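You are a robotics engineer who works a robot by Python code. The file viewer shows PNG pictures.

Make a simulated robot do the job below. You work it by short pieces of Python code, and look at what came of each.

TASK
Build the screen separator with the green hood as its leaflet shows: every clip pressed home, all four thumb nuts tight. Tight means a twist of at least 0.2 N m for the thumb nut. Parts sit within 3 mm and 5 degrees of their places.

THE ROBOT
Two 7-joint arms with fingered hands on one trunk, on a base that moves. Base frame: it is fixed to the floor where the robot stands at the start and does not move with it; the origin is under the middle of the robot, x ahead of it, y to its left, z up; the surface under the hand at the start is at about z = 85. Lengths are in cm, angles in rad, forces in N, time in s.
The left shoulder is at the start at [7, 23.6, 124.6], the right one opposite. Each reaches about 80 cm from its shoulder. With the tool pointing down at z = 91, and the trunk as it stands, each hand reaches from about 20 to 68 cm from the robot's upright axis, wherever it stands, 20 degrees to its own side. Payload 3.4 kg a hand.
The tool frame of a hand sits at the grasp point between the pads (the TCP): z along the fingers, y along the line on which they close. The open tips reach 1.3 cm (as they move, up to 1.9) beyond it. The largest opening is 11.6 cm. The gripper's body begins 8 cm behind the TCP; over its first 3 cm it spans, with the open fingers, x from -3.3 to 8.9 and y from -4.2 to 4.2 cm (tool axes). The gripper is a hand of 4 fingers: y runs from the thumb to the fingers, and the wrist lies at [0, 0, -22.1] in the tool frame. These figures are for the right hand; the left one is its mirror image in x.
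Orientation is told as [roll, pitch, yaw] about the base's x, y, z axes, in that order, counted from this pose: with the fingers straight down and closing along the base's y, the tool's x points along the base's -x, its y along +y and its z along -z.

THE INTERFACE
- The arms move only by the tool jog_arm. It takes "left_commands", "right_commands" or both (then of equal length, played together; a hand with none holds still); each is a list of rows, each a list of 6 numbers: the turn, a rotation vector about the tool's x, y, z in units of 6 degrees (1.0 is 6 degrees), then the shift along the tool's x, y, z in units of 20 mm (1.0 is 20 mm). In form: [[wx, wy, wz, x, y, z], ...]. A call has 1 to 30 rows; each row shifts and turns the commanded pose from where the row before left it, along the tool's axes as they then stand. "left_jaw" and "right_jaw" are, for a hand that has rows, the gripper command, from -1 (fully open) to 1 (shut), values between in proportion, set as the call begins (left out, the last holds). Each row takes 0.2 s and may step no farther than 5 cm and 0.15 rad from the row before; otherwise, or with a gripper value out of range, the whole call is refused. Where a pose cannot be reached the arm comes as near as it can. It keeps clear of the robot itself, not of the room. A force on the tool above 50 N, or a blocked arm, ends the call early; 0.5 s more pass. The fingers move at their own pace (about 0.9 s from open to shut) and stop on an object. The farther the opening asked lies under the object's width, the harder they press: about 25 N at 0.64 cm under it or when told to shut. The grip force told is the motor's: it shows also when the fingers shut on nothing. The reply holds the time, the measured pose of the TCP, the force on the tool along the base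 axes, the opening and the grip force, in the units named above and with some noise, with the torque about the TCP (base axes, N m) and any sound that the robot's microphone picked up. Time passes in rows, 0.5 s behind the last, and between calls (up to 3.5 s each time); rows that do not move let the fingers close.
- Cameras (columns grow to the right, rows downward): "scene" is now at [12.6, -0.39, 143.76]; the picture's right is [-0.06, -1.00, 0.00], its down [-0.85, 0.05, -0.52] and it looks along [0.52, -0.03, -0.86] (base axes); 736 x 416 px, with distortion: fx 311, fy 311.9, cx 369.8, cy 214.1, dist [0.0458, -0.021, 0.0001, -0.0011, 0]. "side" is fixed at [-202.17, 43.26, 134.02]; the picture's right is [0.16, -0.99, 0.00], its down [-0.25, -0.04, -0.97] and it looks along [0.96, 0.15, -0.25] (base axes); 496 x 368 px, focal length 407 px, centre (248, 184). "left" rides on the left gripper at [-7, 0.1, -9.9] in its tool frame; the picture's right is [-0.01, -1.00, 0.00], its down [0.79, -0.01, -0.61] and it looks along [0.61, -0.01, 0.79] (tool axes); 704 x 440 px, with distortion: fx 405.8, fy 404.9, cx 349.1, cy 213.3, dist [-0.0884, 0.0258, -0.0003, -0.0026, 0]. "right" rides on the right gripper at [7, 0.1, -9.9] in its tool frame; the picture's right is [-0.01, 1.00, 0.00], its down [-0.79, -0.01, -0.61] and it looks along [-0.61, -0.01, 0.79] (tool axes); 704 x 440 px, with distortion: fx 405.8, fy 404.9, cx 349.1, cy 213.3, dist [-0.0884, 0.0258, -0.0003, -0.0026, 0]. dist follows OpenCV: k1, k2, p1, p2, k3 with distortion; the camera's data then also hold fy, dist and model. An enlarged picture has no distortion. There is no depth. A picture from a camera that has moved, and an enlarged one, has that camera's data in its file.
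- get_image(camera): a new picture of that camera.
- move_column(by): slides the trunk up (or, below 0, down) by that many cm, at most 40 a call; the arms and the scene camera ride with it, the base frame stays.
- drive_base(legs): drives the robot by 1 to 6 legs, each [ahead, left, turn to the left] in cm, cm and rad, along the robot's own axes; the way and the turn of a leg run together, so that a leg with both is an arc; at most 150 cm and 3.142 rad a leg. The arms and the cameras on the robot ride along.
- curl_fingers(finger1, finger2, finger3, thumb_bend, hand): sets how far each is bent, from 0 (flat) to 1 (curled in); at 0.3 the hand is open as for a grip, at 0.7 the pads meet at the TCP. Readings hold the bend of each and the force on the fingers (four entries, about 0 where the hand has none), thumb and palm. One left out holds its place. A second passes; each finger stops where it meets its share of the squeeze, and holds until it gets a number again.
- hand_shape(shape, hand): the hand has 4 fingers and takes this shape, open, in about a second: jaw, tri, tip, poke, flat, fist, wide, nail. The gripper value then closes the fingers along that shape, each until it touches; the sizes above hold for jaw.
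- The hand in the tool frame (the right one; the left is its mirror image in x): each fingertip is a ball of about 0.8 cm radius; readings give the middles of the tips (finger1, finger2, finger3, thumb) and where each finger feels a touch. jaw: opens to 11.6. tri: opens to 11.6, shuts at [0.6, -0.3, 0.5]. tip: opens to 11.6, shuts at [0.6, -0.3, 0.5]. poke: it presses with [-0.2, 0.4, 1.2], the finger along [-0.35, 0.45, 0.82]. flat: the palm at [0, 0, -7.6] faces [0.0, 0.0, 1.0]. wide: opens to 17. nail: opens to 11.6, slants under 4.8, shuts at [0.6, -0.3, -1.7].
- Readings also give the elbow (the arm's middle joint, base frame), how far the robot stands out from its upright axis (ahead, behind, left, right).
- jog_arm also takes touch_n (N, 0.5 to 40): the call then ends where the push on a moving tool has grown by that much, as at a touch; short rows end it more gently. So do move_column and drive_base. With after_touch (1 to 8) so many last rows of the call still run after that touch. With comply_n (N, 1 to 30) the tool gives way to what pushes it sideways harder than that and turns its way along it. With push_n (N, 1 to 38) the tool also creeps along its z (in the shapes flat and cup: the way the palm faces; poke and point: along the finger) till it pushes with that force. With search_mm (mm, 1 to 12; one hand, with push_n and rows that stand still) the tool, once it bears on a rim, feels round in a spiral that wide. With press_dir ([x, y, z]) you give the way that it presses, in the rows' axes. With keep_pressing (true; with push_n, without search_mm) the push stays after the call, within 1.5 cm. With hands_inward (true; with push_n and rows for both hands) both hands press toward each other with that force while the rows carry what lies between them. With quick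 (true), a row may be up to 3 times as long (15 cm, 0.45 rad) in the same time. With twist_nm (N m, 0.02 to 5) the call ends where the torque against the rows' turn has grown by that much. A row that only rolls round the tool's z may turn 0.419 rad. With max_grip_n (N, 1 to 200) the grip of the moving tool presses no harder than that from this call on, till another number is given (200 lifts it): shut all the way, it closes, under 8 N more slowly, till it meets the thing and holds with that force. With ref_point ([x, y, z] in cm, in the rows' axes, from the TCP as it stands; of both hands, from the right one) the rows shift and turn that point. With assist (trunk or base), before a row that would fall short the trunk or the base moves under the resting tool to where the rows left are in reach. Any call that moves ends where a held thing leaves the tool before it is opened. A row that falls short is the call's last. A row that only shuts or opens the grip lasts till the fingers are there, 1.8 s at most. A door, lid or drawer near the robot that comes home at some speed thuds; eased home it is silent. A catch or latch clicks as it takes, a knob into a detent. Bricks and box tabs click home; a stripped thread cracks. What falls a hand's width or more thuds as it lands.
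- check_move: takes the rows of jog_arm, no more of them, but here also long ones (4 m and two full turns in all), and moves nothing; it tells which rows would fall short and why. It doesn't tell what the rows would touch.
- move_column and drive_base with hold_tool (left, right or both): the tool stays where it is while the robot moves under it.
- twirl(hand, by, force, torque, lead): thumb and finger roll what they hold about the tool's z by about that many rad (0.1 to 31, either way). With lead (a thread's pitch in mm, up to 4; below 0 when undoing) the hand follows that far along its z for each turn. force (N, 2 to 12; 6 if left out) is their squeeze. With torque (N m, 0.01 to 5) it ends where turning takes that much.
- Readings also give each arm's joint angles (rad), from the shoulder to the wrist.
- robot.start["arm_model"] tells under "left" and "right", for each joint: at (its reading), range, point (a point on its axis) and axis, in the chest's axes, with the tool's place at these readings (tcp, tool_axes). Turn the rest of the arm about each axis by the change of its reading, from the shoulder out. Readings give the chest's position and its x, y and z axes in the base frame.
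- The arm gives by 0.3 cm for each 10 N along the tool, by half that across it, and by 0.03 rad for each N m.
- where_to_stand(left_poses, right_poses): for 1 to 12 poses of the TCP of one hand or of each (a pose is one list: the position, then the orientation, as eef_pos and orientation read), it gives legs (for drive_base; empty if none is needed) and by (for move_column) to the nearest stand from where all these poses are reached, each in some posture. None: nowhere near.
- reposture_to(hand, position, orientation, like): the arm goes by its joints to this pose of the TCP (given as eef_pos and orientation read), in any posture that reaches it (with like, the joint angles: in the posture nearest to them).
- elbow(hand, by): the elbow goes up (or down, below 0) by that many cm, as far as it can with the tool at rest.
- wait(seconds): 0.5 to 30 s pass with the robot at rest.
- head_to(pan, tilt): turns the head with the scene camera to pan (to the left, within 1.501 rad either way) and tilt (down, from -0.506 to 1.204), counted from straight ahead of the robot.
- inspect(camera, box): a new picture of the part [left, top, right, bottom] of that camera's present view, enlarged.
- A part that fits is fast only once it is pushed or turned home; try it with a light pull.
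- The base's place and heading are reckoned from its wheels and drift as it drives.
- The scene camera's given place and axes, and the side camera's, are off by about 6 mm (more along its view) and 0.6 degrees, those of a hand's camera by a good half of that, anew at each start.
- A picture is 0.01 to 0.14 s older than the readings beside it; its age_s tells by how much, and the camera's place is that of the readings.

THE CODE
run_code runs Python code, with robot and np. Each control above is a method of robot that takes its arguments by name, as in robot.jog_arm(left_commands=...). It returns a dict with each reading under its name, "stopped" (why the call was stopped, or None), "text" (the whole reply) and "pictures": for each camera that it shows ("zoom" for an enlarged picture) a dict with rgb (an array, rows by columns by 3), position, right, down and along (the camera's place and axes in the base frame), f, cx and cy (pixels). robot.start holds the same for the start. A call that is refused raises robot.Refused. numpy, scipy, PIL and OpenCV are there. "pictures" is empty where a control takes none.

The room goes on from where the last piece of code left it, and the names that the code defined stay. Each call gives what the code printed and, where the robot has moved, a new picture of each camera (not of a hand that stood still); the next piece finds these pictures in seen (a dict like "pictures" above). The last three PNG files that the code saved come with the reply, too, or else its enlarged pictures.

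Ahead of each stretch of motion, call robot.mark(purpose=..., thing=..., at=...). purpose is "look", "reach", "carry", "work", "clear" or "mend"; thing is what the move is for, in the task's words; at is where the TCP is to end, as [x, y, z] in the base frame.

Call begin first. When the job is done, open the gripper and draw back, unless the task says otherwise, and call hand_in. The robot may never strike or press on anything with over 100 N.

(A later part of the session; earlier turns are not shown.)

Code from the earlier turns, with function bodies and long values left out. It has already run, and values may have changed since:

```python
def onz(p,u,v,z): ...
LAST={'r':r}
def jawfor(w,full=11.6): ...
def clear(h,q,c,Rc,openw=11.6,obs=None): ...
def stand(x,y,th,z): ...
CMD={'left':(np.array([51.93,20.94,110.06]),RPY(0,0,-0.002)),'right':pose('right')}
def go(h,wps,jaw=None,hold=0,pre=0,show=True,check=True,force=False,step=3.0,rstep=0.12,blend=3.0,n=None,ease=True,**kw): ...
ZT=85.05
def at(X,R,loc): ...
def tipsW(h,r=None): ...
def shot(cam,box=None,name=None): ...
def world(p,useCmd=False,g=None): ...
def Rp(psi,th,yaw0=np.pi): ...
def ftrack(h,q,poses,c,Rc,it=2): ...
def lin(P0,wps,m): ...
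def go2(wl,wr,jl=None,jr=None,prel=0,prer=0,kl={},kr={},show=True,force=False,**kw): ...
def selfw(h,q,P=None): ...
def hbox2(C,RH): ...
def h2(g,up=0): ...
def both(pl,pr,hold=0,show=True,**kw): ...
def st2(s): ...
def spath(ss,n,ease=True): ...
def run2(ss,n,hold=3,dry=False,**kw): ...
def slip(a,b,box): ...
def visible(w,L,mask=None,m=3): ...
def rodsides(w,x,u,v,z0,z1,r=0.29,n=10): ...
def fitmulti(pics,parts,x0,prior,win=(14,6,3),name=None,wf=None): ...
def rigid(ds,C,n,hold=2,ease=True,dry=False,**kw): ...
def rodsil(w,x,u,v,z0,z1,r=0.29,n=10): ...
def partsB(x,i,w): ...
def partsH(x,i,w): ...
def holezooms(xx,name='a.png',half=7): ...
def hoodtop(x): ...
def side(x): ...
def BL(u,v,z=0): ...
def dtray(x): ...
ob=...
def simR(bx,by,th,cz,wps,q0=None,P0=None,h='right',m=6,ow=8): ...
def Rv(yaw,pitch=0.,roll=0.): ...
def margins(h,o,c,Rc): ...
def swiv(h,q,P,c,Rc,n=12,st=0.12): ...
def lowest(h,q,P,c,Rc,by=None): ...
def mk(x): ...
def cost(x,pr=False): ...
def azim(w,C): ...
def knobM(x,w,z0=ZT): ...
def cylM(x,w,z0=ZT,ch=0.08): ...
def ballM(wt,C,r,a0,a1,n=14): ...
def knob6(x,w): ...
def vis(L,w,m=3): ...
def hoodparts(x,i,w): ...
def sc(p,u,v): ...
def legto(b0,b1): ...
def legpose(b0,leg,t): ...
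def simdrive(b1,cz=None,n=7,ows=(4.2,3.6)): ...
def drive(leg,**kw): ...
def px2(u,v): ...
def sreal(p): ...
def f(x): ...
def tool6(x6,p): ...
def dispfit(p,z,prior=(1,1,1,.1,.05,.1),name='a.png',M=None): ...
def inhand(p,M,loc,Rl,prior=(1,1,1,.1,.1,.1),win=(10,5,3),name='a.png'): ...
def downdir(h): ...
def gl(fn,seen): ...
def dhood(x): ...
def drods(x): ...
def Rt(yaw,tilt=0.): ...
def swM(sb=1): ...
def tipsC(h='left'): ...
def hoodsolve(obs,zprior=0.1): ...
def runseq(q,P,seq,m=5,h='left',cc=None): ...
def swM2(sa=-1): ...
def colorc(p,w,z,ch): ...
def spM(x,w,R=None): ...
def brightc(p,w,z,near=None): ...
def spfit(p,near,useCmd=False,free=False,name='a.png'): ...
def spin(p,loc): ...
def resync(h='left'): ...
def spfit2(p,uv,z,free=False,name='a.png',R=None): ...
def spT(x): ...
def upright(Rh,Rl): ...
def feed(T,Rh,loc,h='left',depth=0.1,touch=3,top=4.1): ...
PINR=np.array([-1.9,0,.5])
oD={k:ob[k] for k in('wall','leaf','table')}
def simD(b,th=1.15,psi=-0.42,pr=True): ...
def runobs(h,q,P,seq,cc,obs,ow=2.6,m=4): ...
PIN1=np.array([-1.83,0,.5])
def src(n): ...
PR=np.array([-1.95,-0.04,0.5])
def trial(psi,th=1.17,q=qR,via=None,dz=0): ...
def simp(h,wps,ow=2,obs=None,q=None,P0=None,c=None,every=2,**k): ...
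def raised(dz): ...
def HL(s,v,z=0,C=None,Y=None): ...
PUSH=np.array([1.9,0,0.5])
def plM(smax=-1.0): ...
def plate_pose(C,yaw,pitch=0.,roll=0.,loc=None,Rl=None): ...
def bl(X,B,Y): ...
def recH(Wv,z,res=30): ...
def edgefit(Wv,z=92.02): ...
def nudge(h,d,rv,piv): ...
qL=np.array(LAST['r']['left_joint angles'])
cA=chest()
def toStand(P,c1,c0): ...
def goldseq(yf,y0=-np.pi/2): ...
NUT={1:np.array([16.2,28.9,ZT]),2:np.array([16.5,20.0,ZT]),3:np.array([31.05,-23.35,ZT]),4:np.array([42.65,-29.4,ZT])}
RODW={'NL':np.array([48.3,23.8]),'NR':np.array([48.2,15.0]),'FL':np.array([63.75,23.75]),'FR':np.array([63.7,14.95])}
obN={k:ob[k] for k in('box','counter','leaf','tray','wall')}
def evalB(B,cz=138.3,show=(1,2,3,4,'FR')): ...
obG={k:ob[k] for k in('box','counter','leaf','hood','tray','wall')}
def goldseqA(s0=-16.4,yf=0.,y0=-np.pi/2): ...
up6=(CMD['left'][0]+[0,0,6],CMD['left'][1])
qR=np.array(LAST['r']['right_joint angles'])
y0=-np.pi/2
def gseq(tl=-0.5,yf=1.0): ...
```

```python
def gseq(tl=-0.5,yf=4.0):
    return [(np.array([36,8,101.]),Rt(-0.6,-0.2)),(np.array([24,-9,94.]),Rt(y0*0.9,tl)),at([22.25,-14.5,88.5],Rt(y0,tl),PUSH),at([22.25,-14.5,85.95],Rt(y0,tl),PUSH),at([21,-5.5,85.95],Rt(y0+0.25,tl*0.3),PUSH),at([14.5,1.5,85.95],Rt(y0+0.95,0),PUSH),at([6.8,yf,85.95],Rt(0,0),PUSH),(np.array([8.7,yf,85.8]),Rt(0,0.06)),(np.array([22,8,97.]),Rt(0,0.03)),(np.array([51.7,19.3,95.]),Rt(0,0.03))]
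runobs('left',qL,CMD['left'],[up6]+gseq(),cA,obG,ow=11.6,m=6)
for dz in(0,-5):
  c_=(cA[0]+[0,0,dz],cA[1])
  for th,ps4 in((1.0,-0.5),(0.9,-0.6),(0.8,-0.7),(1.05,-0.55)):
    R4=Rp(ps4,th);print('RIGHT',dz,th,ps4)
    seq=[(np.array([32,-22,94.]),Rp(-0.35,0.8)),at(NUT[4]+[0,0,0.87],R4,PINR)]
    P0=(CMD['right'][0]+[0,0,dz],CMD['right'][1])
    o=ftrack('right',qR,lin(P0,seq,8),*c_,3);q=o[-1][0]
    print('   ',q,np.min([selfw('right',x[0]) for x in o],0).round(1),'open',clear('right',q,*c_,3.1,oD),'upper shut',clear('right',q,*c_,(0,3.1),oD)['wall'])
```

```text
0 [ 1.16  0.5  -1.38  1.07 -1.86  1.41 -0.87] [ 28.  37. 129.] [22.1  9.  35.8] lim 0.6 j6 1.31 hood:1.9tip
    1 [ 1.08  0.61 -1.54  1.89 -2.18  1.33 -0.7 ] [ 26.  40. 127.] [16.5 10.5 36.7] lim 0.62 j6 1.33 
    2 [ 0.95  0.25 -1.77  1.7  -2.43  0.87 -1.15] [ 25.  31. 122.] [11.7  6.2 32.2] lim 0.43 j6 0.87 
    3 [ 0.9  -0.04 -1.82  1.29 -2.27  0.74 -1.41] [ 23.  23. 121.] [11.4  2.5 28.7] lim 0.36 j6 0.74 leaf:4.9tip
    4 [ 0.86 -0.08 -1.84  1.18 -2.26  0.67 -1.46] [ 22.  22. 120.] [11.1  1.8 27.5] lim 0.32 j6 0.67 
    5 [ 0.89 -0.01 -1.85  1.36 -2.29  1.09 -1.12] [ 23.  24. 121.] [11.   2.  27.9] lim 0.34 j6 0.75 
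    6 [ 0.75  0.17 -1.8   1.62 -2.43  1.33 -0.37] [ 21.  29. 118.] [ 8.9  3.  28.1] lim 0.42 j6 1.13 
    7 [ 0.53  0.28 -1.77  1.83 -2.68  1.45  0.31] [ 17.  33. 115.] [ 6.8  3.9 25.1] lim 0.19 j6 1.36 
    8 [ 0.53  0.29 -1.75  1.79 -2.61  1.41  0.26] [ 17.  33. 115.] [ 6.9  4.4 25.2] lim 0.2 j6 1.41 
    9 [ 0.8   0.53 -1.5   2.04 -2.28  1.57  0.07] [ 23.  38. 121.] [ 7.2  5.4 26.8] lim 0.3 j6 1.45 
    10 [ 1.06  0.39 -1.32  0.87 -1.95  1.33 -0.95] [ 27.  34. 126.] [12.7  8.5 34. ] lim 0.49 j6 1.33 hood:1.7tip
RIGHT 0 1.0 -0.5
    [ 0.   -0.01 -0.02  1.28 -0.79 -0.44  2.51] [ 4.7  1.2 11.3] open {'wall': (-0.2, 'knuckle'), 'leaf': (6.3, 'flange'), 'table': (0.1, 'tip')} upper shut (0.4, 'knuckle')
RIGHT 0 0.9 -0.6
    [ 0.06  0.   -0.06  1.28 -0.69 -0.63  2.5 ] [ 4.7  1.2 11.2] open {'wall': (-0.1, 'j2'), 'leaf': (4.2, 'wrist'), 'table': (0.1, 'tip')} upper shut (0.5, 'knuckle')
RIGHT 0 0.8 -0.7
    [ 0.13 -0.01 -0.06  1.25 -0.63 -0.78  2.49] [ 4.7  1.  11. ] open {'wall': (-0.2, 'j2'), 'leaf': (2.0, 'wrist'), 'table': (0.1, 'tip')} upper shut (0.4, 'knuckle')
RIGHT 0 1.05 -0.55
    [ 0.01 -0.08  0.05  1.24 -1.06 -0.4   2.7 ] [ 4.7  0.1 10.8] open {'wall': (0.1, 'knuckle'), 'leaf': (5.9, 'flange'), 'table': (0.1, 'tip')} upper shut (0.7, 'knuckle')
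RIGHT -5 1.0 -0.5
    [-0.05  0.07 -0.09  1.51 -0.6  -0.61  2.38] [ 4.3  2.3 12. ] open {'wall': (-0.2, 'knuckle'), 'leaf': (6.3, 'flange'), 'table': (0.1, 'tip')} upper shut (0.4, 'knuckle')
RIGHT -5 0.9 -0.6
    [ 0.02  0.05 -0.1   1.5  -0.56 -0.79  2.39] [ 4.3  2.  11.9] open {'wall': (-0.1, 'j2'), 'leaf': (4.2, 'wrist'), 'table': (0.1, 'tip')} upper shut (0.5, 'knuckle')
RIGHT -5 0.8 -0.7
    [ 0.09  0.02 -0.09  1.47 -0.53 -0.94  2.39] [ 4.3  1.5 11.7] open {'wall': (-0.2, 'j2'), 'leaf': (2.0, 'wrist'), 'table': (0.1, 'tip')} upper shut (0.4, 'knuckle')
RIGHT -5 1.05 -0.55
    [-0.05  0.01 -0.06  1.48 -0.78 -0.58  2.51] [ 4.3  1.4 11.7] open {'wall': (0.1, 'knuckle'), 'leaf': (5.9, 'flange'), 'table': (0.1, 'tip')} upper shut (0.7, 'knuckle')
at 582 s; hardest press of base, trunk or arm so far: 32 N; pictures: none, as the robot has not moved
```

```python
robot.mark(purpose='reach',thing='thumb nut by the wall',at=[42.7,-29.4,87.8])
R4=Rp(-0.53,1.0)
wr=[(np.array([32,-21.5,94.5]),Rp(-0.35,0.8)),at(NUT[4]+[-1.9,1.15,2.4],R4,PINR)]
simp('right',wr,ow=3.1,step=2.2,every=2)
p,R=CMD['left']
r=go2([(p+[0,0,7.0],R)],wr,jr=jawfor(3.15),kl=dict(step=1.5),kr=dict(step=2.2))
pN=shot('right');z1=shot('scene',[275,75,375,165],'a.png')
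```

```text
0 [ 27.7 -18.5  98.9] [-0.53  0.27 -0.25  2.3  -0.23 -1.07  2.06] el [-16. -21. 114.] [ 4.7  5.2 13.2] lim 0.21 
2 [ 30.4 -20.4  96.1] [-0.46  0.21 -0.23  2.13 -0.31 -0.95  2.14] el [-14. -20. 113.] [ 7.1  4.3 11.9] lim 0.38 
4 [ 33.3 -22.5  93.8] [-0.38  0.15 -0.2   1.96 -0.4  -0.84  2.21] el [-12. -19. 112.] [ 8.6  3.4 11. ] lim 0.55 leaf:3.7knu
6 [ 36.4 -24.9  92. ] [-0.28  0.09 -0.16  1.77 -0.51 -0.72  2.3 ] el [ -9. -18. 111.] [ 9.4  2.6 10.8] lim 0.5 wall:4.2knu bench:3.8tip table:4.4tip
8 [ 39.6 -27.2  90.3] [-0.16  0.03 -0.1   1.56 -0.67 -0.6   2.42] el [ -6. -17. 111.] [ 9.8  1.6 11.2] lim 0.43 wall:2.2knu bench:2.0tip table:2.6tip
10 [ 41.3 -28.6  89.3] [-0.08 -0.01 -0.05  1.43 -0.79 -0.52  2.52] el [ -4. -16. 111.] [10.1  1.  11.9] lim 0.39 wall:1.1knu bench:1.0tip table:1.6tip
t 584.6 stopped: None | base [-6.85, 8.18, -0.161] chest z 138.3
  left pos [51.91, 19.41, 101.26] ori [-0.004, 0.031, -0.018] F [0.4, 0.1, -0.3] M [-0.01, 0.0, -0.02] open 12.93 grip 0.1
    q [1.175, 0.524, -1.375, 1.115, -1.852, 1.433, -0.848] elbow [28.54, 37.57, 129.29] ff [0.0, 0.1, 0.0, 0.0, 0.0, 0.0]
  right pos [41.18, -28.39, 89.17] ori [-0.008, 0.995, 2.594] F [0.5, -0.7, -0.7] M [0.01, 0.0, -0.01] open 3.16 grip 0.1
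    q [-0.099, -0.01, -0.051, 1.452, -0.777, -0.529, 2.51] elbow [-4.01, -15.79, 110.74] ff [0.0, 0.0, 0.0, 0.1, 0.0, 0.0]
  >> left joints allow a turn about the tool's z of: [2.094, -4.189]
  >> right joints allow a turn about the tool's z of: [0.524, -6.283]
  >> hardest press of base, trunk or arm so far: 32 N
  >> stops so far: 4
    left cmd [ 51.33  19.37 101.23] meas-cmd [ 0.2  -0.01  0.03]
    right cmd [ 41.27 -28.56  89.32] meas-cmd [-0.08  0.03 -0.15]
at 585 s; hardest press of base, trunk or arm so far: 32 N; pictures: scene, right, left, side, a.png
```

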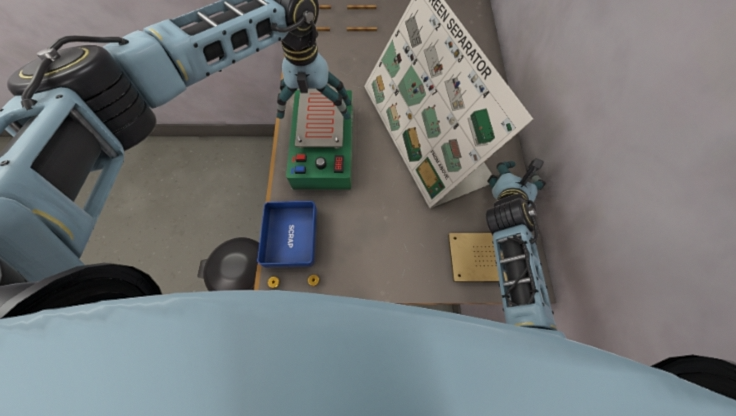

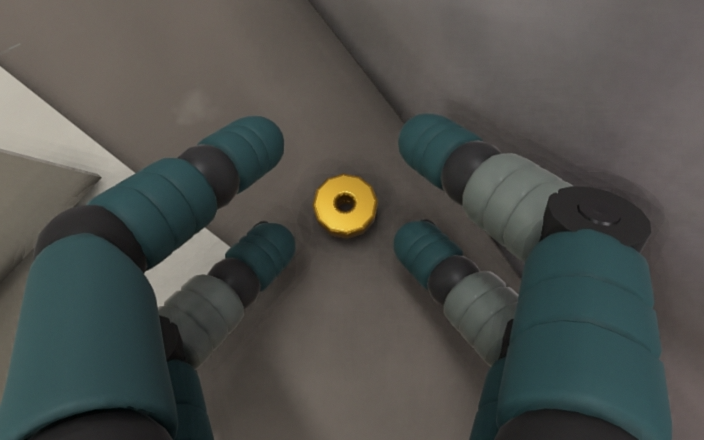

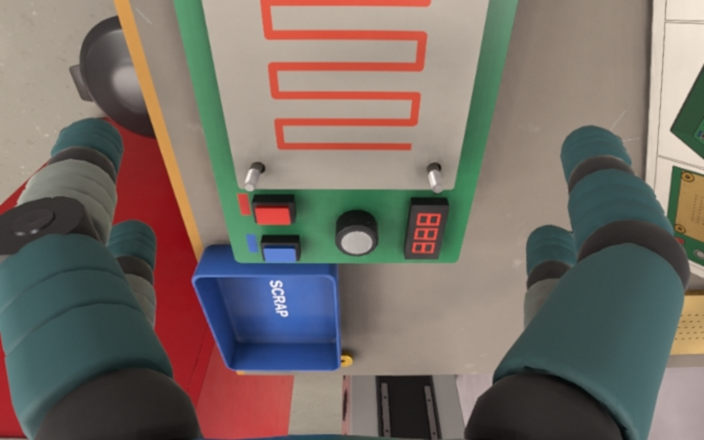

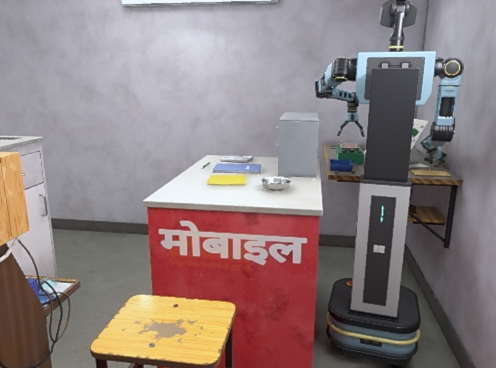

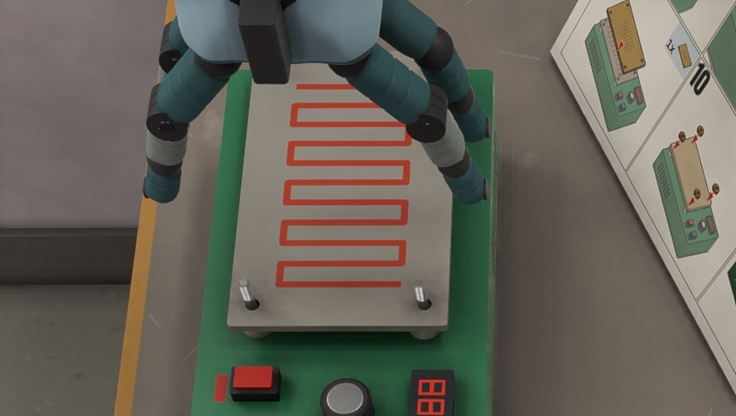

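```python
pz=shot('right',[290,160,400,250],'a.png');wz=world(pz,useCmd=True);w=world(pN,useCmd=True)
print(onz(w,344.5,203,ZT+0.15+0.7),'wall',onz(w,310,0,ZT+.15),onz(w,400,118,ZT+.15))
```

```text
[ 42.53 -29.32  85.9 ] wall [ 53.15 -33.52  85.2 ] [ 44.98 -33.53  85.2 ]
at 585 s; hardest press of base, trunk or arm so far: 32 N; pictures: a.png
```

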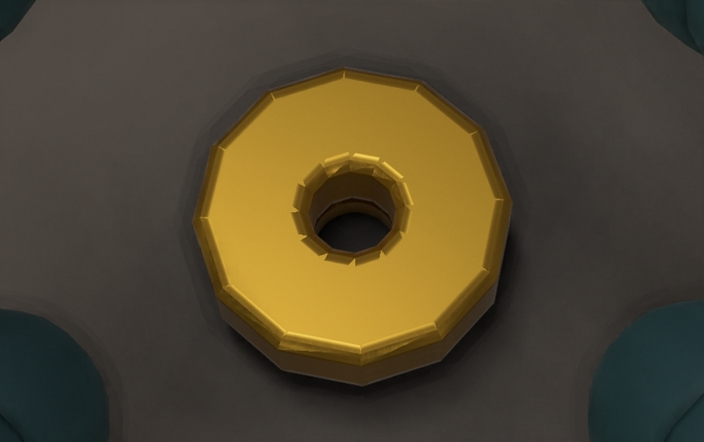

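```python
zt=ZT+0.15+0.7
a,b=onz(wz,193,220,zt-.08),onz(wz,512,200,zt-.08);print(a,b,np.linalg.norm(a-b),onz(wz,352.5,209,zt),np.linalg.norm(onz(wz,293,212,zt)-onz(wz,412,205,zt)))
N4=onz(wz,352.5,209,zt)*[1,1,0]+[0,0,ZT+0.12]
r=go('right',[at(N4+[0,0,0.84]-0.15*R4[:,1],R4,PR)],n=6,hold=1,touch_n=3)
pz=shot('right',[275,180,415,300],'a.png');print(tipsW('right'))
```

```text
[ 43.12 -28.25  85.82] [ 41.99 -30.48  85.82] 2.502225903871852 [ 42.53 -29.35  85.9 ] 0.928285281627396
t 586.2 stopped: None | base [-6.85, 8.18, -0.161] chest z 138.31
  right pos [43.04, -29.58, 87.87] ori [-0.008, 0.995, 2.594] F [-0.3, 0.0, -0.8] M [0.0, -0.02, 0.0] open 3.16 grip 0.2
    q [-0.007, -0.017, -0.019, 1.304, -0.824, -0.469, 2.552] elbow [-1.31, -16.14, 111.04] ff [0.1, 0.0, 0.0, 0.0, 0.1, 0.0]
  >> right joints allow a turn about the tool's z of: [0.698, -6.283]
  >> hardest press of base, trunk or arm so far: 32 N
  >> stops so far: 4
    cmd [ 43.14 -29.58  87.92] meas-cmd [-0.07 -0.13 -0.05] [ 0.36  0.12 -0.15]
[[ 43.15 -32.44  89.21]
 [ 41.27 -31.43  86.05]
 [ 43.76 -27.24  86.04]
 [ 45.57 -28.43  89.23]]
at 586 s; hardest press of base, trunk or arm so far: 32 N; pictures: scene, right, side, a.png
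```

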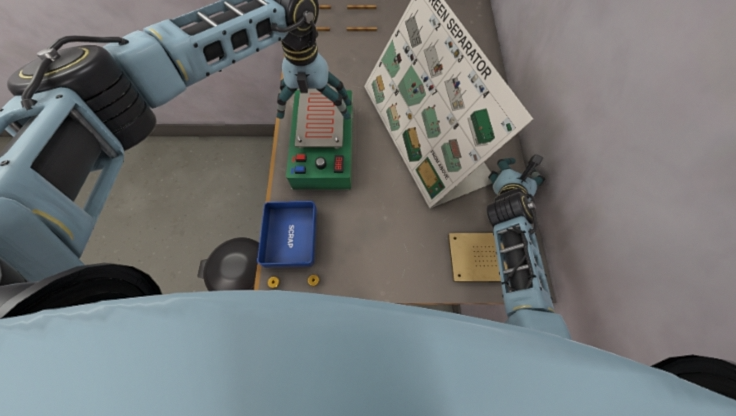

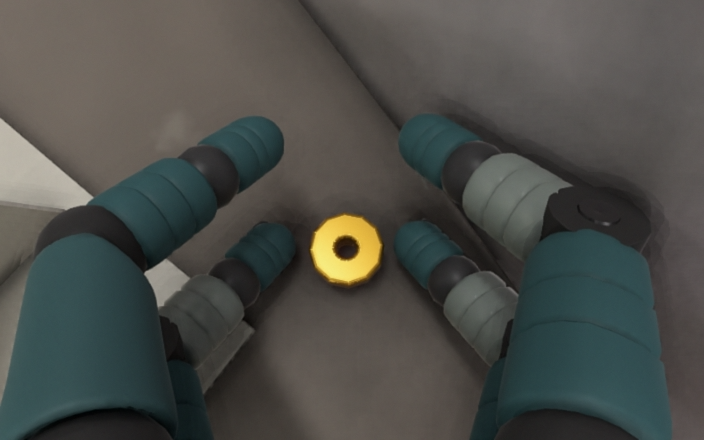

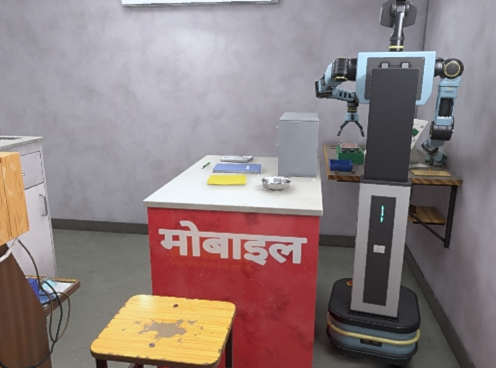

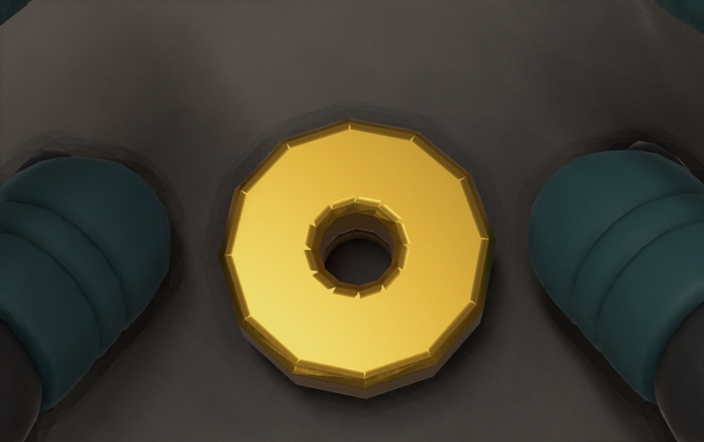

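```python
p,R=CMD['right']
r=go('right',[(p+[0,0,-0.3],R)],n=3,ease=False,touch_n=2)
print(tipsW('right')[1:3])
r=go('right',[],hold=6,jaw=1.0,max_grip_n=6)
print(r['right_fingertips'],r['right_bend'])
pz=shot('right',[275,180,415,300],'a.png')
```

```text
t 587.5 stopped: stopped in row 3 (right hand): the force on the tool changed by as much as was asked; the commanded pose now lies on the row's line, as far along as the tool got | base [-6.85, 8.18, -0.161] chest z 138.3
  right pos [42.91, -29.43, 87.59] ori [-0.006, 0.994, 2.596] F [0.5, -0.2, -0.2] M [-0.02, -0.03, 0.0] open 3.17 grip 0.1
    q [-0.005, -0.019, -0.017, 1.3, -0.827, -0.468, 2.552] elbow [-1.18, -15.83, 111.05] ff [0.1, 0.2, 0.0, 0.0, 0.1, 0.0]
  >> right joints allow a turn about the tool's z of: [0.524, -6.283]
  >> hardest press of base, trunk or arm so far: 32 N
  >> stops so far: 4
  >> stopped in row 3 (right hand): the force on the tool changed by as much as was asked; the commanded pose now lies on the row's line, as far along as the tool got
[[ 41.14 -31.28  85.78]
 [ 43.62 -27.09  85.76]]
t 593.7 stopped: None | base [-6.85, 8.18, -0.161] chest z 138.31
  right pos [42.91, -29.42, 87.6] ori [-0.008, 0.996, 2.593] F [-0.3, 0.3, -0.8] M [0.0, -0.01, -0.03] open 0.69 grip 5.7
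    q [-0.005, -0.019, -0.017, 1.3, -0.827, -0.466, 2.553] elbow [-1.18, -15.83, 111.05] ff [0.1, 4.9, 5.0, 0.0, 0.0, 0.0]
  >> left_mean force: [0.05, 0.08, 0.04]
  >> right_mean force: [-0.08, 0.05, -0.1]
  >> right_touch: [-, [-1.91, 1.11, 0.46], [-1.8, -1.27, 0.51], -]
  >> right joints allow a turn about the tool's z of: [0.524, -6.283]
  >> hardest press of base, trunk or arm so far: 32 N
  >> stops so far: 4
    cmd [ 43.05 -29.61  87.72] meas-cmd [-0.12  0.06 -0.12] [ 0.19 -0.13 -0.17]
[[1.84, 0.66, 0.33], [-1.8, 1.59, 0.34], [-1.79, -1.89, 0.4], [1.94, -0.58, 0.41]] [0.71, 0.64, 0.63, 0.72]
at 594 s; hardest press of base, trunk or arm so far: 32 N; pictures: scene, right, side, a.png
```

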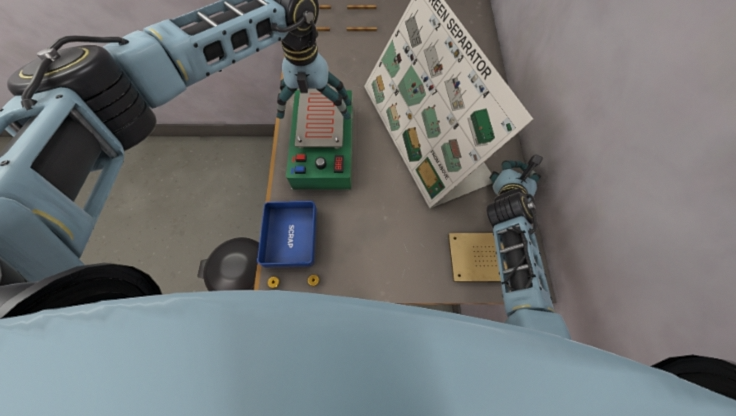

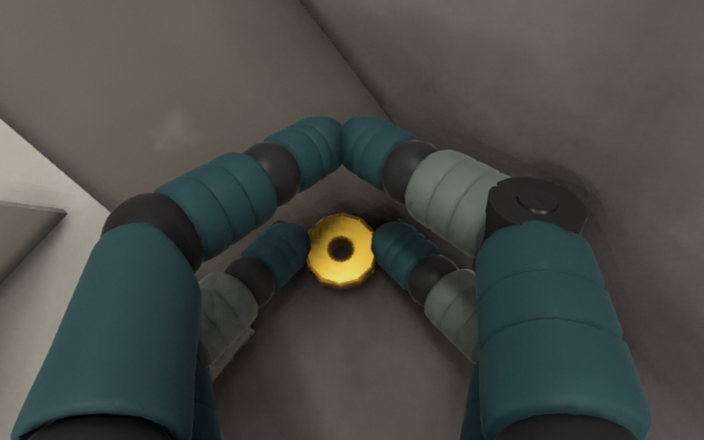

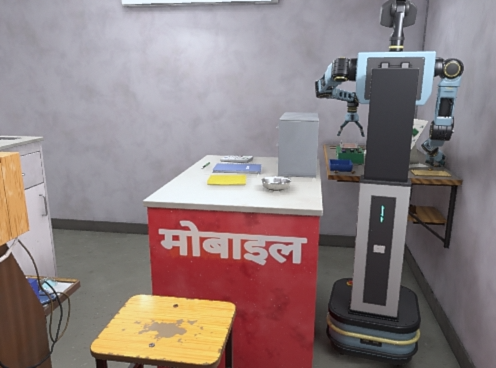

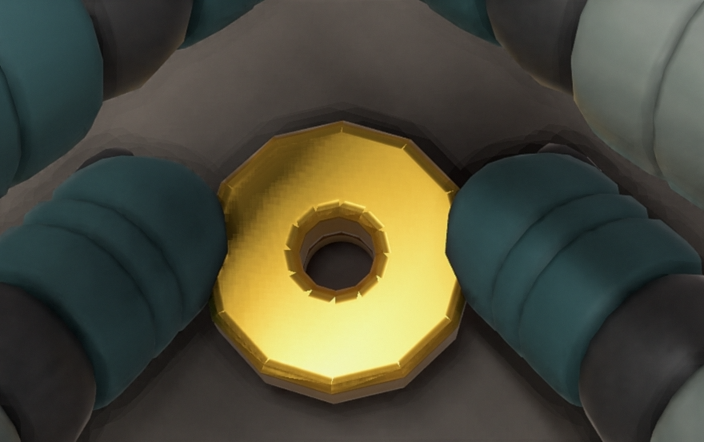

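```python
robot.mark(purpose='carry',thing='thumb nut from the wall side',at=[30.4,7.2,87.7])
p,R=CMD['right'];t0=p+R@PR;R4b=Rp(0.5,1.0)
wp=[(p+[-1.6,1.2,2.2],R),(np.array([30.5,-18,92.5]),Rp(-0.25,1.0)),(np.array([28.5,-4,91.5]),Rp(0.17,1.0)),at([30,7,t0[2]+1.3],R4b,PR)]
simp('right',wp,ow=2.4,step=3,every=2)
r=go('right',wp,step=2.8)
r=go('right',[at([30,7,t0[2]-0.3],R4b,PR)],n=6,ease=False,touch_n=2)
print(tipsW('right')[1:3])
```

```text
0 [ 42.2 -29.   88.9] [-0.04 -0.02 -0.04  1.37 -0.79 -0.51  2.52] el [ -2. -16. 111.] [10.3  1.  12.7] lim 0.38 wall:0.8knu bench:0.5tip nutA:4.2blo table:1.2tip
2 [ 38.4 -25.5  90.6] [-0.23  0.01 -0.1   1.61 -0.72 -0.54  2.43] el [ -8. -16. 111.] [9.5 1.3 9.6] lim 0.41 wall:3.9knu bench:2.3tip table:2.9tip
4 [ 34.4 -21.7  91.6] [-0.4   0.04 -0.17  1.79 -0.7  -0.52  2.39] el [-12. -16. 112.] [8.7 1.7 8.1] lim 0.45 leaf:3.4knu bench:3.2tip nutA:3.3tip table:3.9tip
6 [ 30.9 -17.6  92.3] [-0.55  0.08 -0.24  1.9  -0.72 -0.47  2.36] el [-16. -16. 114.] [7.7 2.2 8.1] lim 0.48 leaf:4.2tip bench:4.0tip gold:4.4tip
8 [ 29.7 -12.2  92.1] [-0.58  0.13 -0.34  1.91 -0.71 -0.43  2.32] el [-17. -17. 114.] [7.6 2.8 9.1] lim 0.53 leaf:4.2tip bench:3.7tip gold:3.9tip table:4.4tip
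10 [28.9 -6.6 91.7] [-0.55  0.18 -0.46  1.89 -0.68 -0.4   2.26] el [-17. -18. 114.] [ 7.9  3.5 10.2] lim 0.58 bench:3.3tip gold:4.3tip table:4.0tip
12 [29.  -1.1 90.9] [-0.45  0.22 -0.59  1.82 -0.62 -0.39  2.2 ] el [-14. -19. 113.] [ 8.6  3.9 11.2] lim 0.62 bench:2.5tip table:3.2tip
14 [30.   4.3 89.7] [-0.29  0.22 -0.74  1.69 -0.52 -0.38  2.14] el [-10. -20. 112.] [ 9.3  3.8 12.2] lim 0.62 bench:1.3tip table:2.0tip
16 [30.6  7.3 89. ] [-0.19  0.21 -0.82  1.6  -0.45 -0.36  2.11] el [ -8. -20. 111.] [ 9.5  3.6 12.9] lim 0.61 bench:0.7tip table:1.3tip
t 598.5 stopped: None | base [-6.85, 8.18, -0.161] chest z 138.19
  right pos [30.92, 7.63, 89.07] ori [-0.005, 1.003, -2.652] F [1.0, -0.1, -1.0] M [0.03, 0.01, 0.04] open 0.69 grip 5.7
    q [-0.202, 0.206, -0.812, 1.613, -0.445, -0.361, 2.08] elbow [-8.18, -19.31, 111.13] ff [0.0, 5.0, 4.9, 0.0, 0.0, 0.0]
  >> right_touch: [-, [-1.87, 1.13, 0.33], [-1.81, -1.3, 0.47], -]
  >> right joints allow a turn about the tool's z of: [1.92, -6.283]
  >> hardest press of base, trunk or arm so far: 32 N
  >> stops so far: 4
    cmd [30.57  7.27 89.02] meas-cmd [0.06 0.13 0.05] [ 0.22 -0.08  0.12]
t 600.6 stopped: stopped in row 6 (right hand): the force on the tool changed by as much as was asked; the commanded pose now lies on the row's line, as far along as the tool got | base [-6.85, 8.18, -0.161] chest z 138.19
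  right pos [30.89, 7.64, 87.83] ori [-0.004, 1.0, -2.655] F [-0.7, -0.2, 2.6] M [0.0, -0.01, 0.0] open 0.69 grip 6.1
    q [-0.209, 0.176, -0.785, 1.552, -0.471, -0.312, 2.082] elbow [-8.11, -18.26, 111.03] ff [0.0, 5.5, 6.1, 0.0, 0.0, 0.1]
  >> right_touch: [-, [-1.88, 1.1, 0.36], [-1.89, -1.42, 0.68], -]
  >> right joints allow a turn about the tool's z of: [2.094, -6.283]
  >> hardest press of base, trunk or arm so far: 32 N
  >> stops so far: 4
  >> stopped in row 6 (right hand): the force on the tool changed by as much as was asked; the commanded pose now lies on the row's line, as far along as the tool got
[[30.76  5.69 86.13]
 [29.17  8.61 86.03]]
at 601 s; hardest press of base, trunk or arm so far: 32 N; pictures: scene, right, side
```

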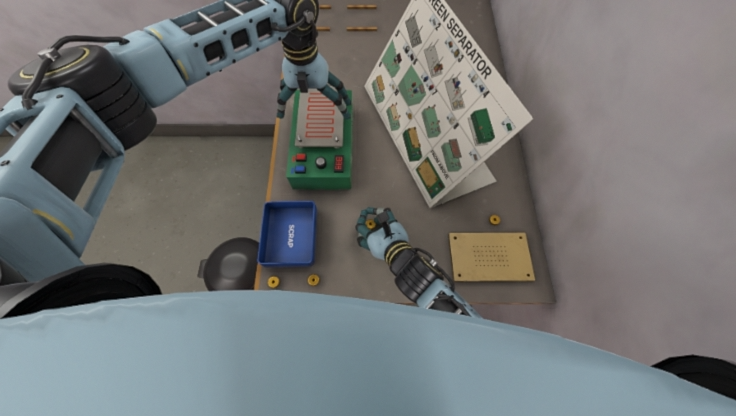

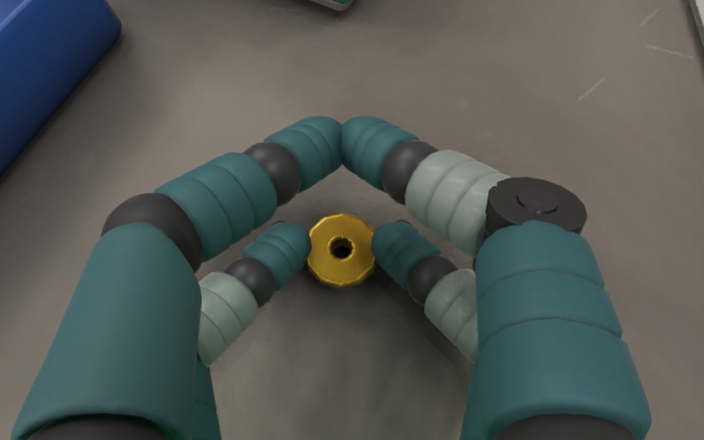

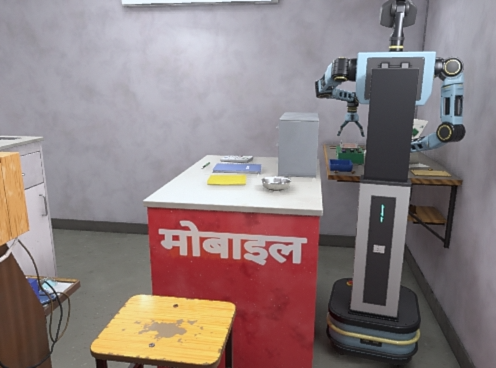

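```python
robot.mark(purpose='reach',thing='second wall-side thumb nut',at=[31.7,-23.5,87.7])
p,R=CMD['right'];R3=Rp(-0.2,1.0)
wp=[(p+[-0.8,-0.5,2.4],R),(np.array([28.5,-5,91.5]),Rp(0.17,1.0)),(np.array([28.5,-18,91.5]),Rp(-0.15,1.0)),at(NUT[3]+[-1.2,0.4,2.4],R3,PR)]
simp('right',wp,ow=3.2,step=3,every=3)
r=go('right',wp,pre=3,jaw=jawfor(3.3),step=2.8,hold=1,max_grip_n=8)
pz=shot('right',[275,160,415,280],'a.png')
```

```text
0 [30.2  7.  89. ] [-0.21  0.21 -0.8   1.62 -0.44 -0.35  2.08] el [ -9. -20. 111.] [ 9.5  3.6 12.6] lim 0.61 bench:0.6tip table:1.3tip
3 [29.  -0.7 91. ] [-0.43  0.24 -0.61  1.82 -0.56 -0.39  2.15] el [-14. -20. 113.] [ 8.9  4.3 11.9] lim 0.64 bench:2.6tip table:3.3tip
6 [28.5 -9.2 91.5] [-0.57  0.21 -0.4   1.91 -0.63 -0.38  2.25] el [-17. -19. 114.] [ 8.4  4.1 11.2] lim 0.58 bench:3.2tip gold:3.2tip table:3.8tip
9 [ 28.8 -17.7  91.2] [-0.6   0.18 -0.23  1.91 -0.63 -0.38  2.33] el [-18. -19. 114.] [ 8.9  3.9 11. ] lim 0.55 bench:2.9tip gold:2.9tip nutA:4.1tip table:3.5tip
12 [ 30.5 -23.1  89.4] [-0.51  0.22 -0.16  1.8  -0.56 -0.34  2.37] el [-16. -21. 113.] [11.   4.7 12.4] lim 0.63 bench:1.0tip gold:1.6tip nutA:1.4tip table:1.7tip
t 605.9 stopped: None | base [-6.85, 8.18, -0.161] chest z 138.2
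  right pos [30.54, -22.81, 89.54] ori [-0.003, 0.999, 2.934] F [0.7, 0.0, -0.4] M [-0.02, -0.04, 0.01] open 3.37 grip 0.2
    q [-0.531, 0.22, -0.147, 1.812, -0.546, -0.333, 2.344] elbow [-16.2, -19.55, 113.65] ff [0.1, 0.1, 0.1, 0.1, 0.0, 0.1]
  >> right joints allow a turn about the tool's z of: [1.92, -6.283]
  >> hardest press of base, trunk or arm so far: 32 N
  >> stops so far: 4
    cmd [ 30.46 -23.11  89.36] meas-cmd [0.05 0.08 0.18] [0.1  0.04 0.19]
at 606 s; hardest press of base, trunk or arm so far: 32 N; pictures: scene, right, side, a.png
```

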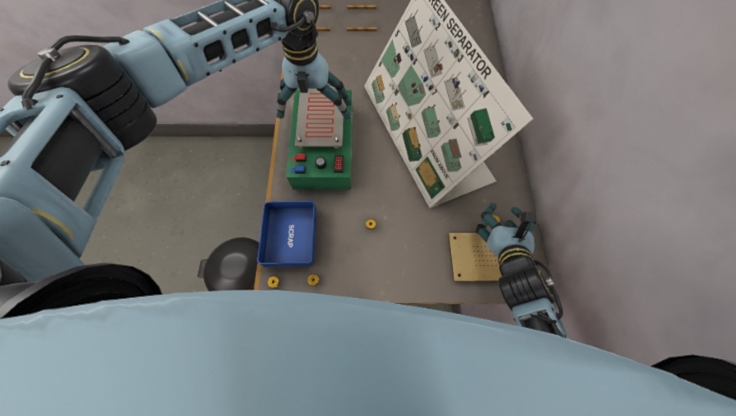

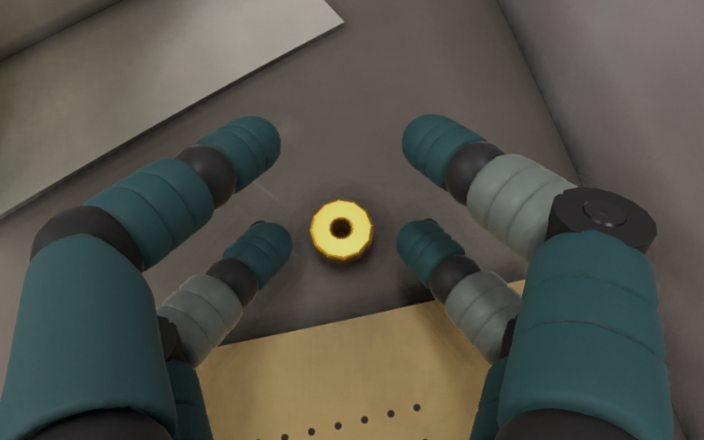

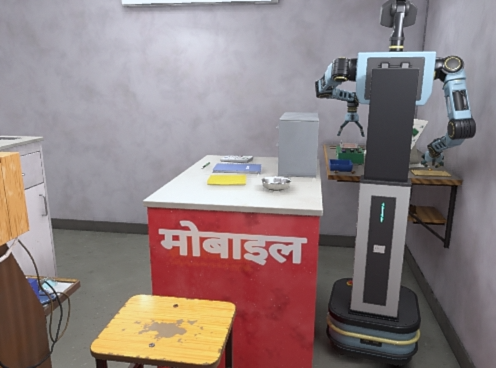

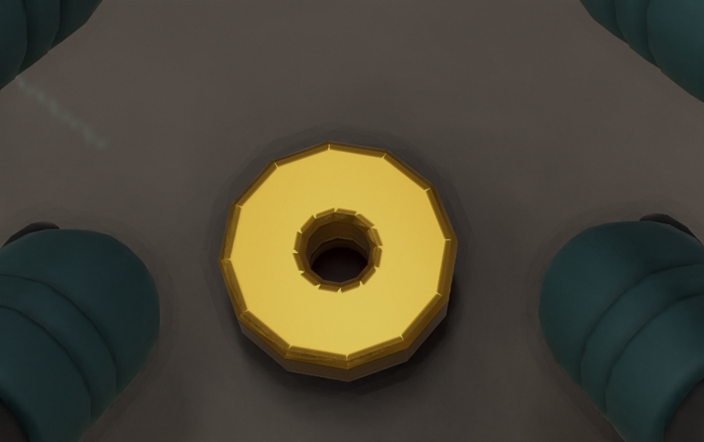

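```python
wz=world(pz,useCmd=True)
for zt in(85.6,85.8): 
    a,b=onz(wz,219,262,zt-.08),onz(wz,458,238,zt-.08);print(zt,np.linalg.norm(a-b),onz(wz,338,250,zt))
N3=onz(wz,338,250,85.7)*[1,1,0]+[0,0,85.0]
r=go('right',[at(N3+[0,0,1.3],R3,PR),at(N3+[0,0,0.55],R3,PR)],n=8,blend=0.4,ease=False,touch_n=2)
print(tipsW('right')[1:3])
pz=shot('right',[275,180,415,300],'a.png')
```

```text
85.6 2.5114695824089255 [ 31.06 -23.13  85.6 ]
85.8 2.4774574589461573 [ 30.99 -23.12  85.8 ]
t 607.9 stopped: None | base [-6.85, 8.18, -0.161] chest z 138.2
  right pos [31.75, -23.03, 87.71] ori [0.0, 1.0, 2.936] F [0.7, 0.0, 2.4] M [-0.04, -0.04, -0.03] open 3.37 grip 0.1
    q [-0.464, 0.183, -0.136, 1.703, -0.565, -0.286, 2.339] elbow [-14.12, -18.94, 112.87] ff [0.0, 1.6, 0.2, 0.0, 0.1, 0.0]
  >> right_touch: [-, [-2.3, 2.74, 1.44], -, -]
  >> right joints allow a turn about the tool's z of: [1.92, -6.283]
  >> hardest press of base, trunk or arm so far: 32 N
  >> stops so far: 4
    cmd [ 31.64 -23.29  87.46] meas-cmd [0.08 0.04 0.25] [-0.    0.    0.16]
[[ 30.61 -25.59  85.81]
 [ 31.61 -20.64  85.85]]
at 608 s; hardest press of base, trunk or arm so far: 32 N; pictures: scene, right, side, a.png
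```

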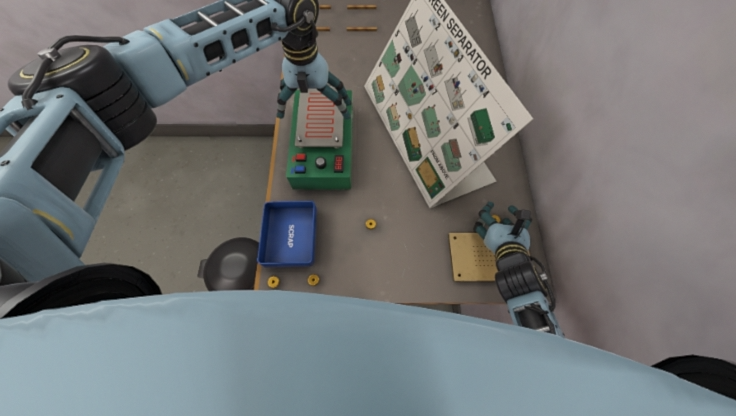

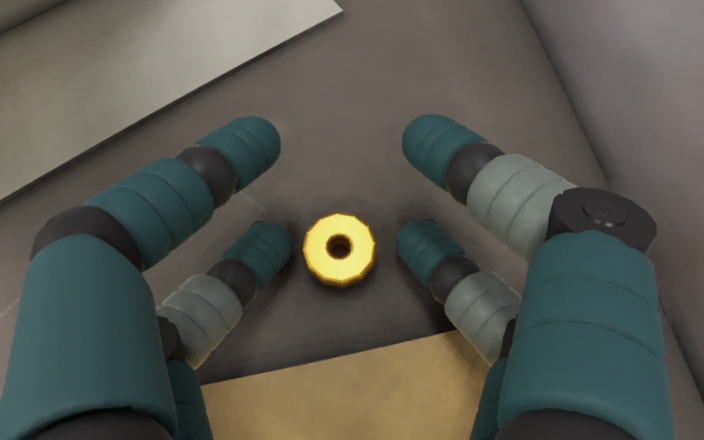

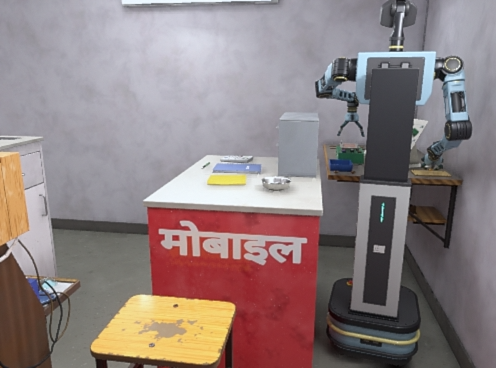

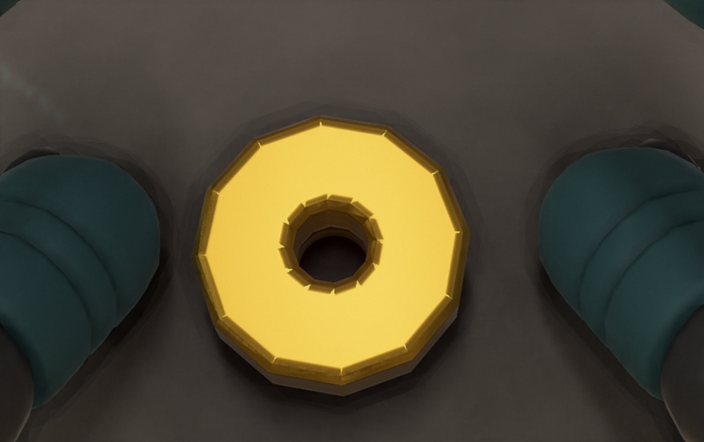

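```python
p,R=CMD['right']
r=go('right',[(p-0.13*R[:,1]+[0,0,0.06],R)],n=1,hold=4,jaw=1.0,max_grip_n=8)
ff=r['right_finger forces'];print(r['right_fingertips'])
assert ff[1]>4 and ff[2]>4 and r['right_fingertips'][1][1]-r['right_fingertips'][2][1]>3
robot.mark(purpose='carry',thing='second wall-side thumb nut',at=[30.4,0.2,87.7])
p,R=CMD['right'];t0=p+R@PR;R3b=Rp(0.3,1.0)
wp=[(p+[-0.5,0.6,2.2],R),(np.array([28.8,-13,90.8]),Rp(-0.03,1.0)),(np.array([28.8,-5,90.3]),Rp(0.17,1.0)),at([30,0,t0[2]+1.3],R3b,PR)]
simp('right',wp,ow=2.4,step=3,every=2)
r=go('right',wp,step=2.8)
r=go('right',[at([30,0,t0[2]-0.1],R3b,PR)],n=5,ease=False,touch_n=2)
print(tipsW('right')[1:3])
```

```text
t 609.5 stopped: None | base [-6.85, 8.19, -0.161] chest z 138.2
  right pos [31.72, -23.05, 87.83] ori [-0.004, 0.997, 2.935] F [0.8, 0.3, -0.5] M [-0.03, -0.02, 0.02] open 0.34 grip 0.9
    q [-0.466, 0.183, -0.138, 1.709, -0.564, -0.29, 2.337] elbow [-14.64, -19.23, 113.01] ff [0.0, 0.2, 0.1, 0.1, 0.0, 0.0]
  >> left_mean force: [0.12, 0.12, -0.05]
  >> right_mean force: [-0.13, -0.27, 0.16]
  >> right joints allow a turn about the tool's z of: [1.92, -6.283]
  >> hardest press of base, trunk or arm so far: 32 N
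  >> stops so far: 4
    cmd [ 31.66 -23.16  87.52] meas-cmd [ 0.03 -0.11  0.31] [0.16 0.14 0.29]
[[1.94, 0.92, 0.48], [-1.89, 1.99, 0.49], [-1.84, -1.97, 0.46], [1.9, -0.6, 0.47]]
Traceback (most recent call last):
  File "code381", line 4, in <module>
    assert ff[1]>4 and ff[2]>4 and r['right_fingertips'][1][1]-r['right_fingertips'][2][1]>3
           ^^^^^^^^^^^^^^^^^^^^^^^^^^^^^^^^^^^^^^^^^^^^^^^^^^^^^^^^^^^^^^^^^^^^^^^^^^^^^^^^^
AssertionError
at 609 s; hardest press of base, trunk or arm so far: 32 N; pictures: scene, right, side
```

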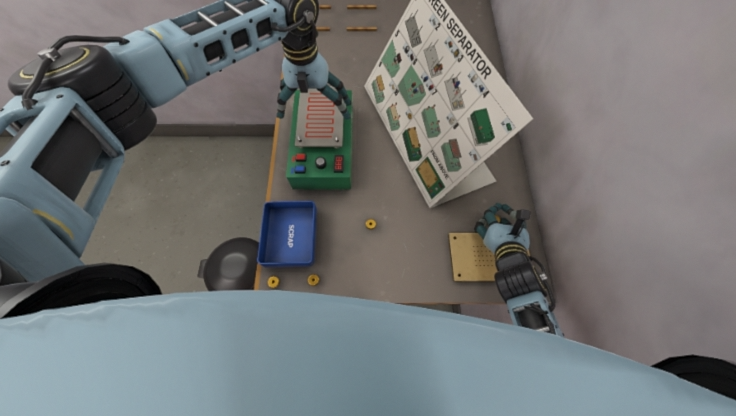

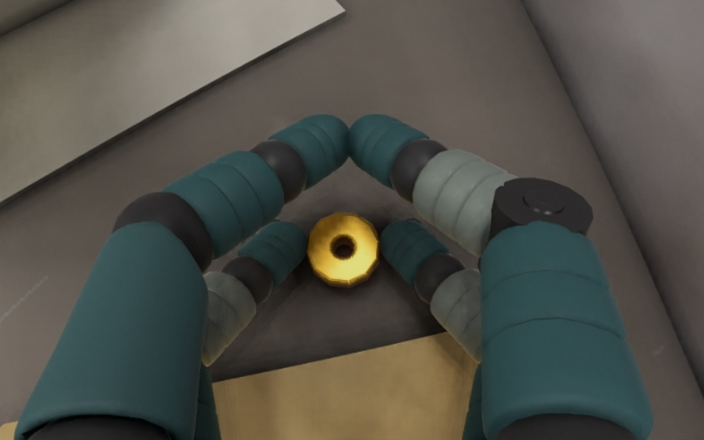

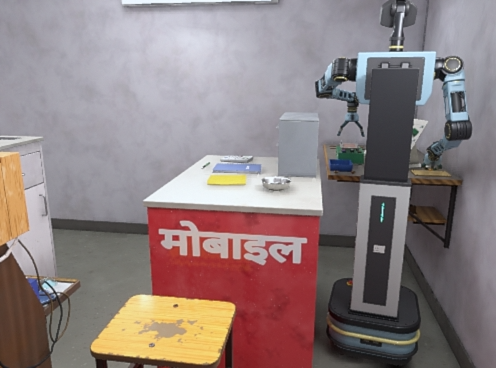

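```python
p,R=CMD['right']
r=go('right',[(p+[0,0,-0.05],R)],n=1,hold=3)
ff=r['right_finger forces'];print(r['right_fingertips'])
assert ff[1]>4 and ff[2]>4 and r['right_fingertips'][1][1]-r['right_fingertips'][2][1]>3
robot.mark(purpose='carry',thing='second wall-side thumb nut',at=[30.4,0.2,87.7])
p,R=CMD['right'];t0=p+R@PR;R3b=Rp(0.3,1.0)
wp=[(p+[-0.5,0.6,2.4],R),(np.array([28.8,-13,90.8]),Rp(-0.03,1.0)),(np.array([28.8,-5,90.3]),Rp(0.17,1.0)),at([30,0,87.3],R3b,PR)]
simp('right',wp,ow=2.4,step=3,every=2)
r=go('right',wp,step=2.8)
r=go('right',[at([30,0,85.7],R3b,PR)],n=6,ease=False,touch_n=2)
print(tipsW('right')[1:3])
```

```text
t 610.4 stopped: None | base [-6.85, 8.18, -0.161] chest z 138.21
  right pos [31.59, -22.9, 87.56] ori [-0.002, 0.999, 2.936] F [-0.4, -0.5, 3.1] M [-0.05, 0.04, -0.05] open 0.34 grip 7.8
    q [-0.464, 0.176, -0.136, 1.702, -0.569, -0.284, 2.335] elbow [-14.16, -18.97, 112.88] ff [0.1, 9.1, 7.5, 0.0, 0.0, 0.0]
  >> left_mean force: [0.28, 0.47, -0.03]
  >> right_mean force: [0.37, -0.28, 3.08]
  >> right_touch: [-, [-1.9, 1.42, 0.65], [-1.92, -1.12, 0.37], -]
  >> right joints allow a turn about the tool's z of: [1.92, -6.283]
  >> hardest press of base, trunk or arm so far: 32 N
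  >> stops so far: 4
    cmd [ 31.66 -23.16  87.47] meas-cmd [-0.1   0.04  0.09] [0.07 0.04 0.25]
[[1.92, 0.72, 0.39], [-1.86, 1.71, 0.42], [-1.93, -1.67, 0.42], [1.93, -0.4, 0.37]]
0 [ 31.4 -22.8  88.8] [-0.48  0.19 -0.15  1.75 -0.55 -0.33  2.33] el [-15. -20. 113.] [10.9  4.2 11.6] lim 0.59 bench:0.5tip gold:1.6j2 nutA:0.4tip table:1.1tip
2 [ 30.1 -18.4  90.3] [-0.54  0.18 -0.22  1.85 -0.58 -0.36  2.29] el [-16. -19. 114.] [ 9.6  4.  11.1] lim 0.59 bench:1.9tip gold:2.3tip nutA:2.7tip table:2.6tip
4 [ 29.  -13.1  90.7] [-0.58  0.17 -0.31  1.88 -0.62 -0.35  2.25] el [-17. -18. 114.] [ 8.5  3.5 10.3] lim 0.57 bench:2.3tip gold:2.4tip table:3.0tip
6 [28.8 -7.8 90.5] [-0.55  0.18 -0.42  1.85 -0.62 -0.34  2.21] el [-17. -19. 114.] [ 8.4  3.6 10.4] lim 0.58 bench:2.1tip gold:2.7tip table:2.8tip
8 [29.7 -2.6 89.8] [-0.44  0.19 -0.54  1.77 -0.58 -0.35  2.16] el [-14. -19. 113.] [ 8.8  3.6 10.7] lim 0.59 bench:1.4tip table:2.1tip
10 [30.6  0.1 89.2] [-0.36  0.19 -0.61  1.7  -0.55 -0.35  2.14] el [-12. -19. 112.] [ 9.2  3.4 10.9] lim 0.59 bench:0.9tip table:1.5tip
t 613.2 stopped: None | base [-6.85, 8.18, -0.161] chest z 138.26
  right pos [31.04, 0.31, 89.1] ori [0.01, 1.002, -2.842] F [-0.1, -0.1, 0.6] M [-0.01, -0.01, 0.04] open 0.34 grip 7.8
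    q [-0.372, 0.188, -0.607, 1.703, -0.585, -0.342, 2.164] elbow [-12.35, -18.57, 112.02] ff [0.1, 7.0, 7.0, 0.0, 0.1, 0.0]
  >> right_touch: [-, [-1.76, 1.2, 0.51], [-1.94, -1.26, 0.44], -]
  >> right joints allow a turn about the tool's z of: [1.92, -6.283]
  >> hardest press of base, trunk or arm so far: 32 N
  >> stops so far: 4
    cmd [30.62  0.15 89.21] meas-cmd [ 0.2  -0.07 -0.11] [-0.26 -0.2  -0.03]
t 614.9 stopped: None | base [-6.85, 8.18, -0.161] chest z 138.26
  right pos [30.8, 0.29, 87.63] ori [0.008, 1.002, -2.844] F [0.9, -0.5, 0.2] M [0.0, -0.04, 0.0] open 0.34 grip 8.4
    q [-0.372, 0.157, -0.583, 1.644, -0.611, -0.291, 2.168] elbow [-12.1, -17.38, 111.77] ff [0.0, 7.0, 6.9, 0.0, 0.0, 0.1]
  >> right_touch: [-, [-1.8, 1.24, 0.48], [-1.9, -1.24, 0.41], -]
  >> right joints allow a turn about the tool's z of: [2.094, -6.283]
  >> hardest press of base, trunk or arm so far: 32 N
  >> stops so far: 4
    cmd [30.62  0.15 87.61] meas-cmd [-0.04 -0.09  0.02] [-0.2  -0.18 -0.05]
[[30.47 -1.82 85.78]
 [29.43  1.45 85.77]]
at 615 s; hardest press of base, trunk or arm so far: 32 N; pictures: scene, right, side
```

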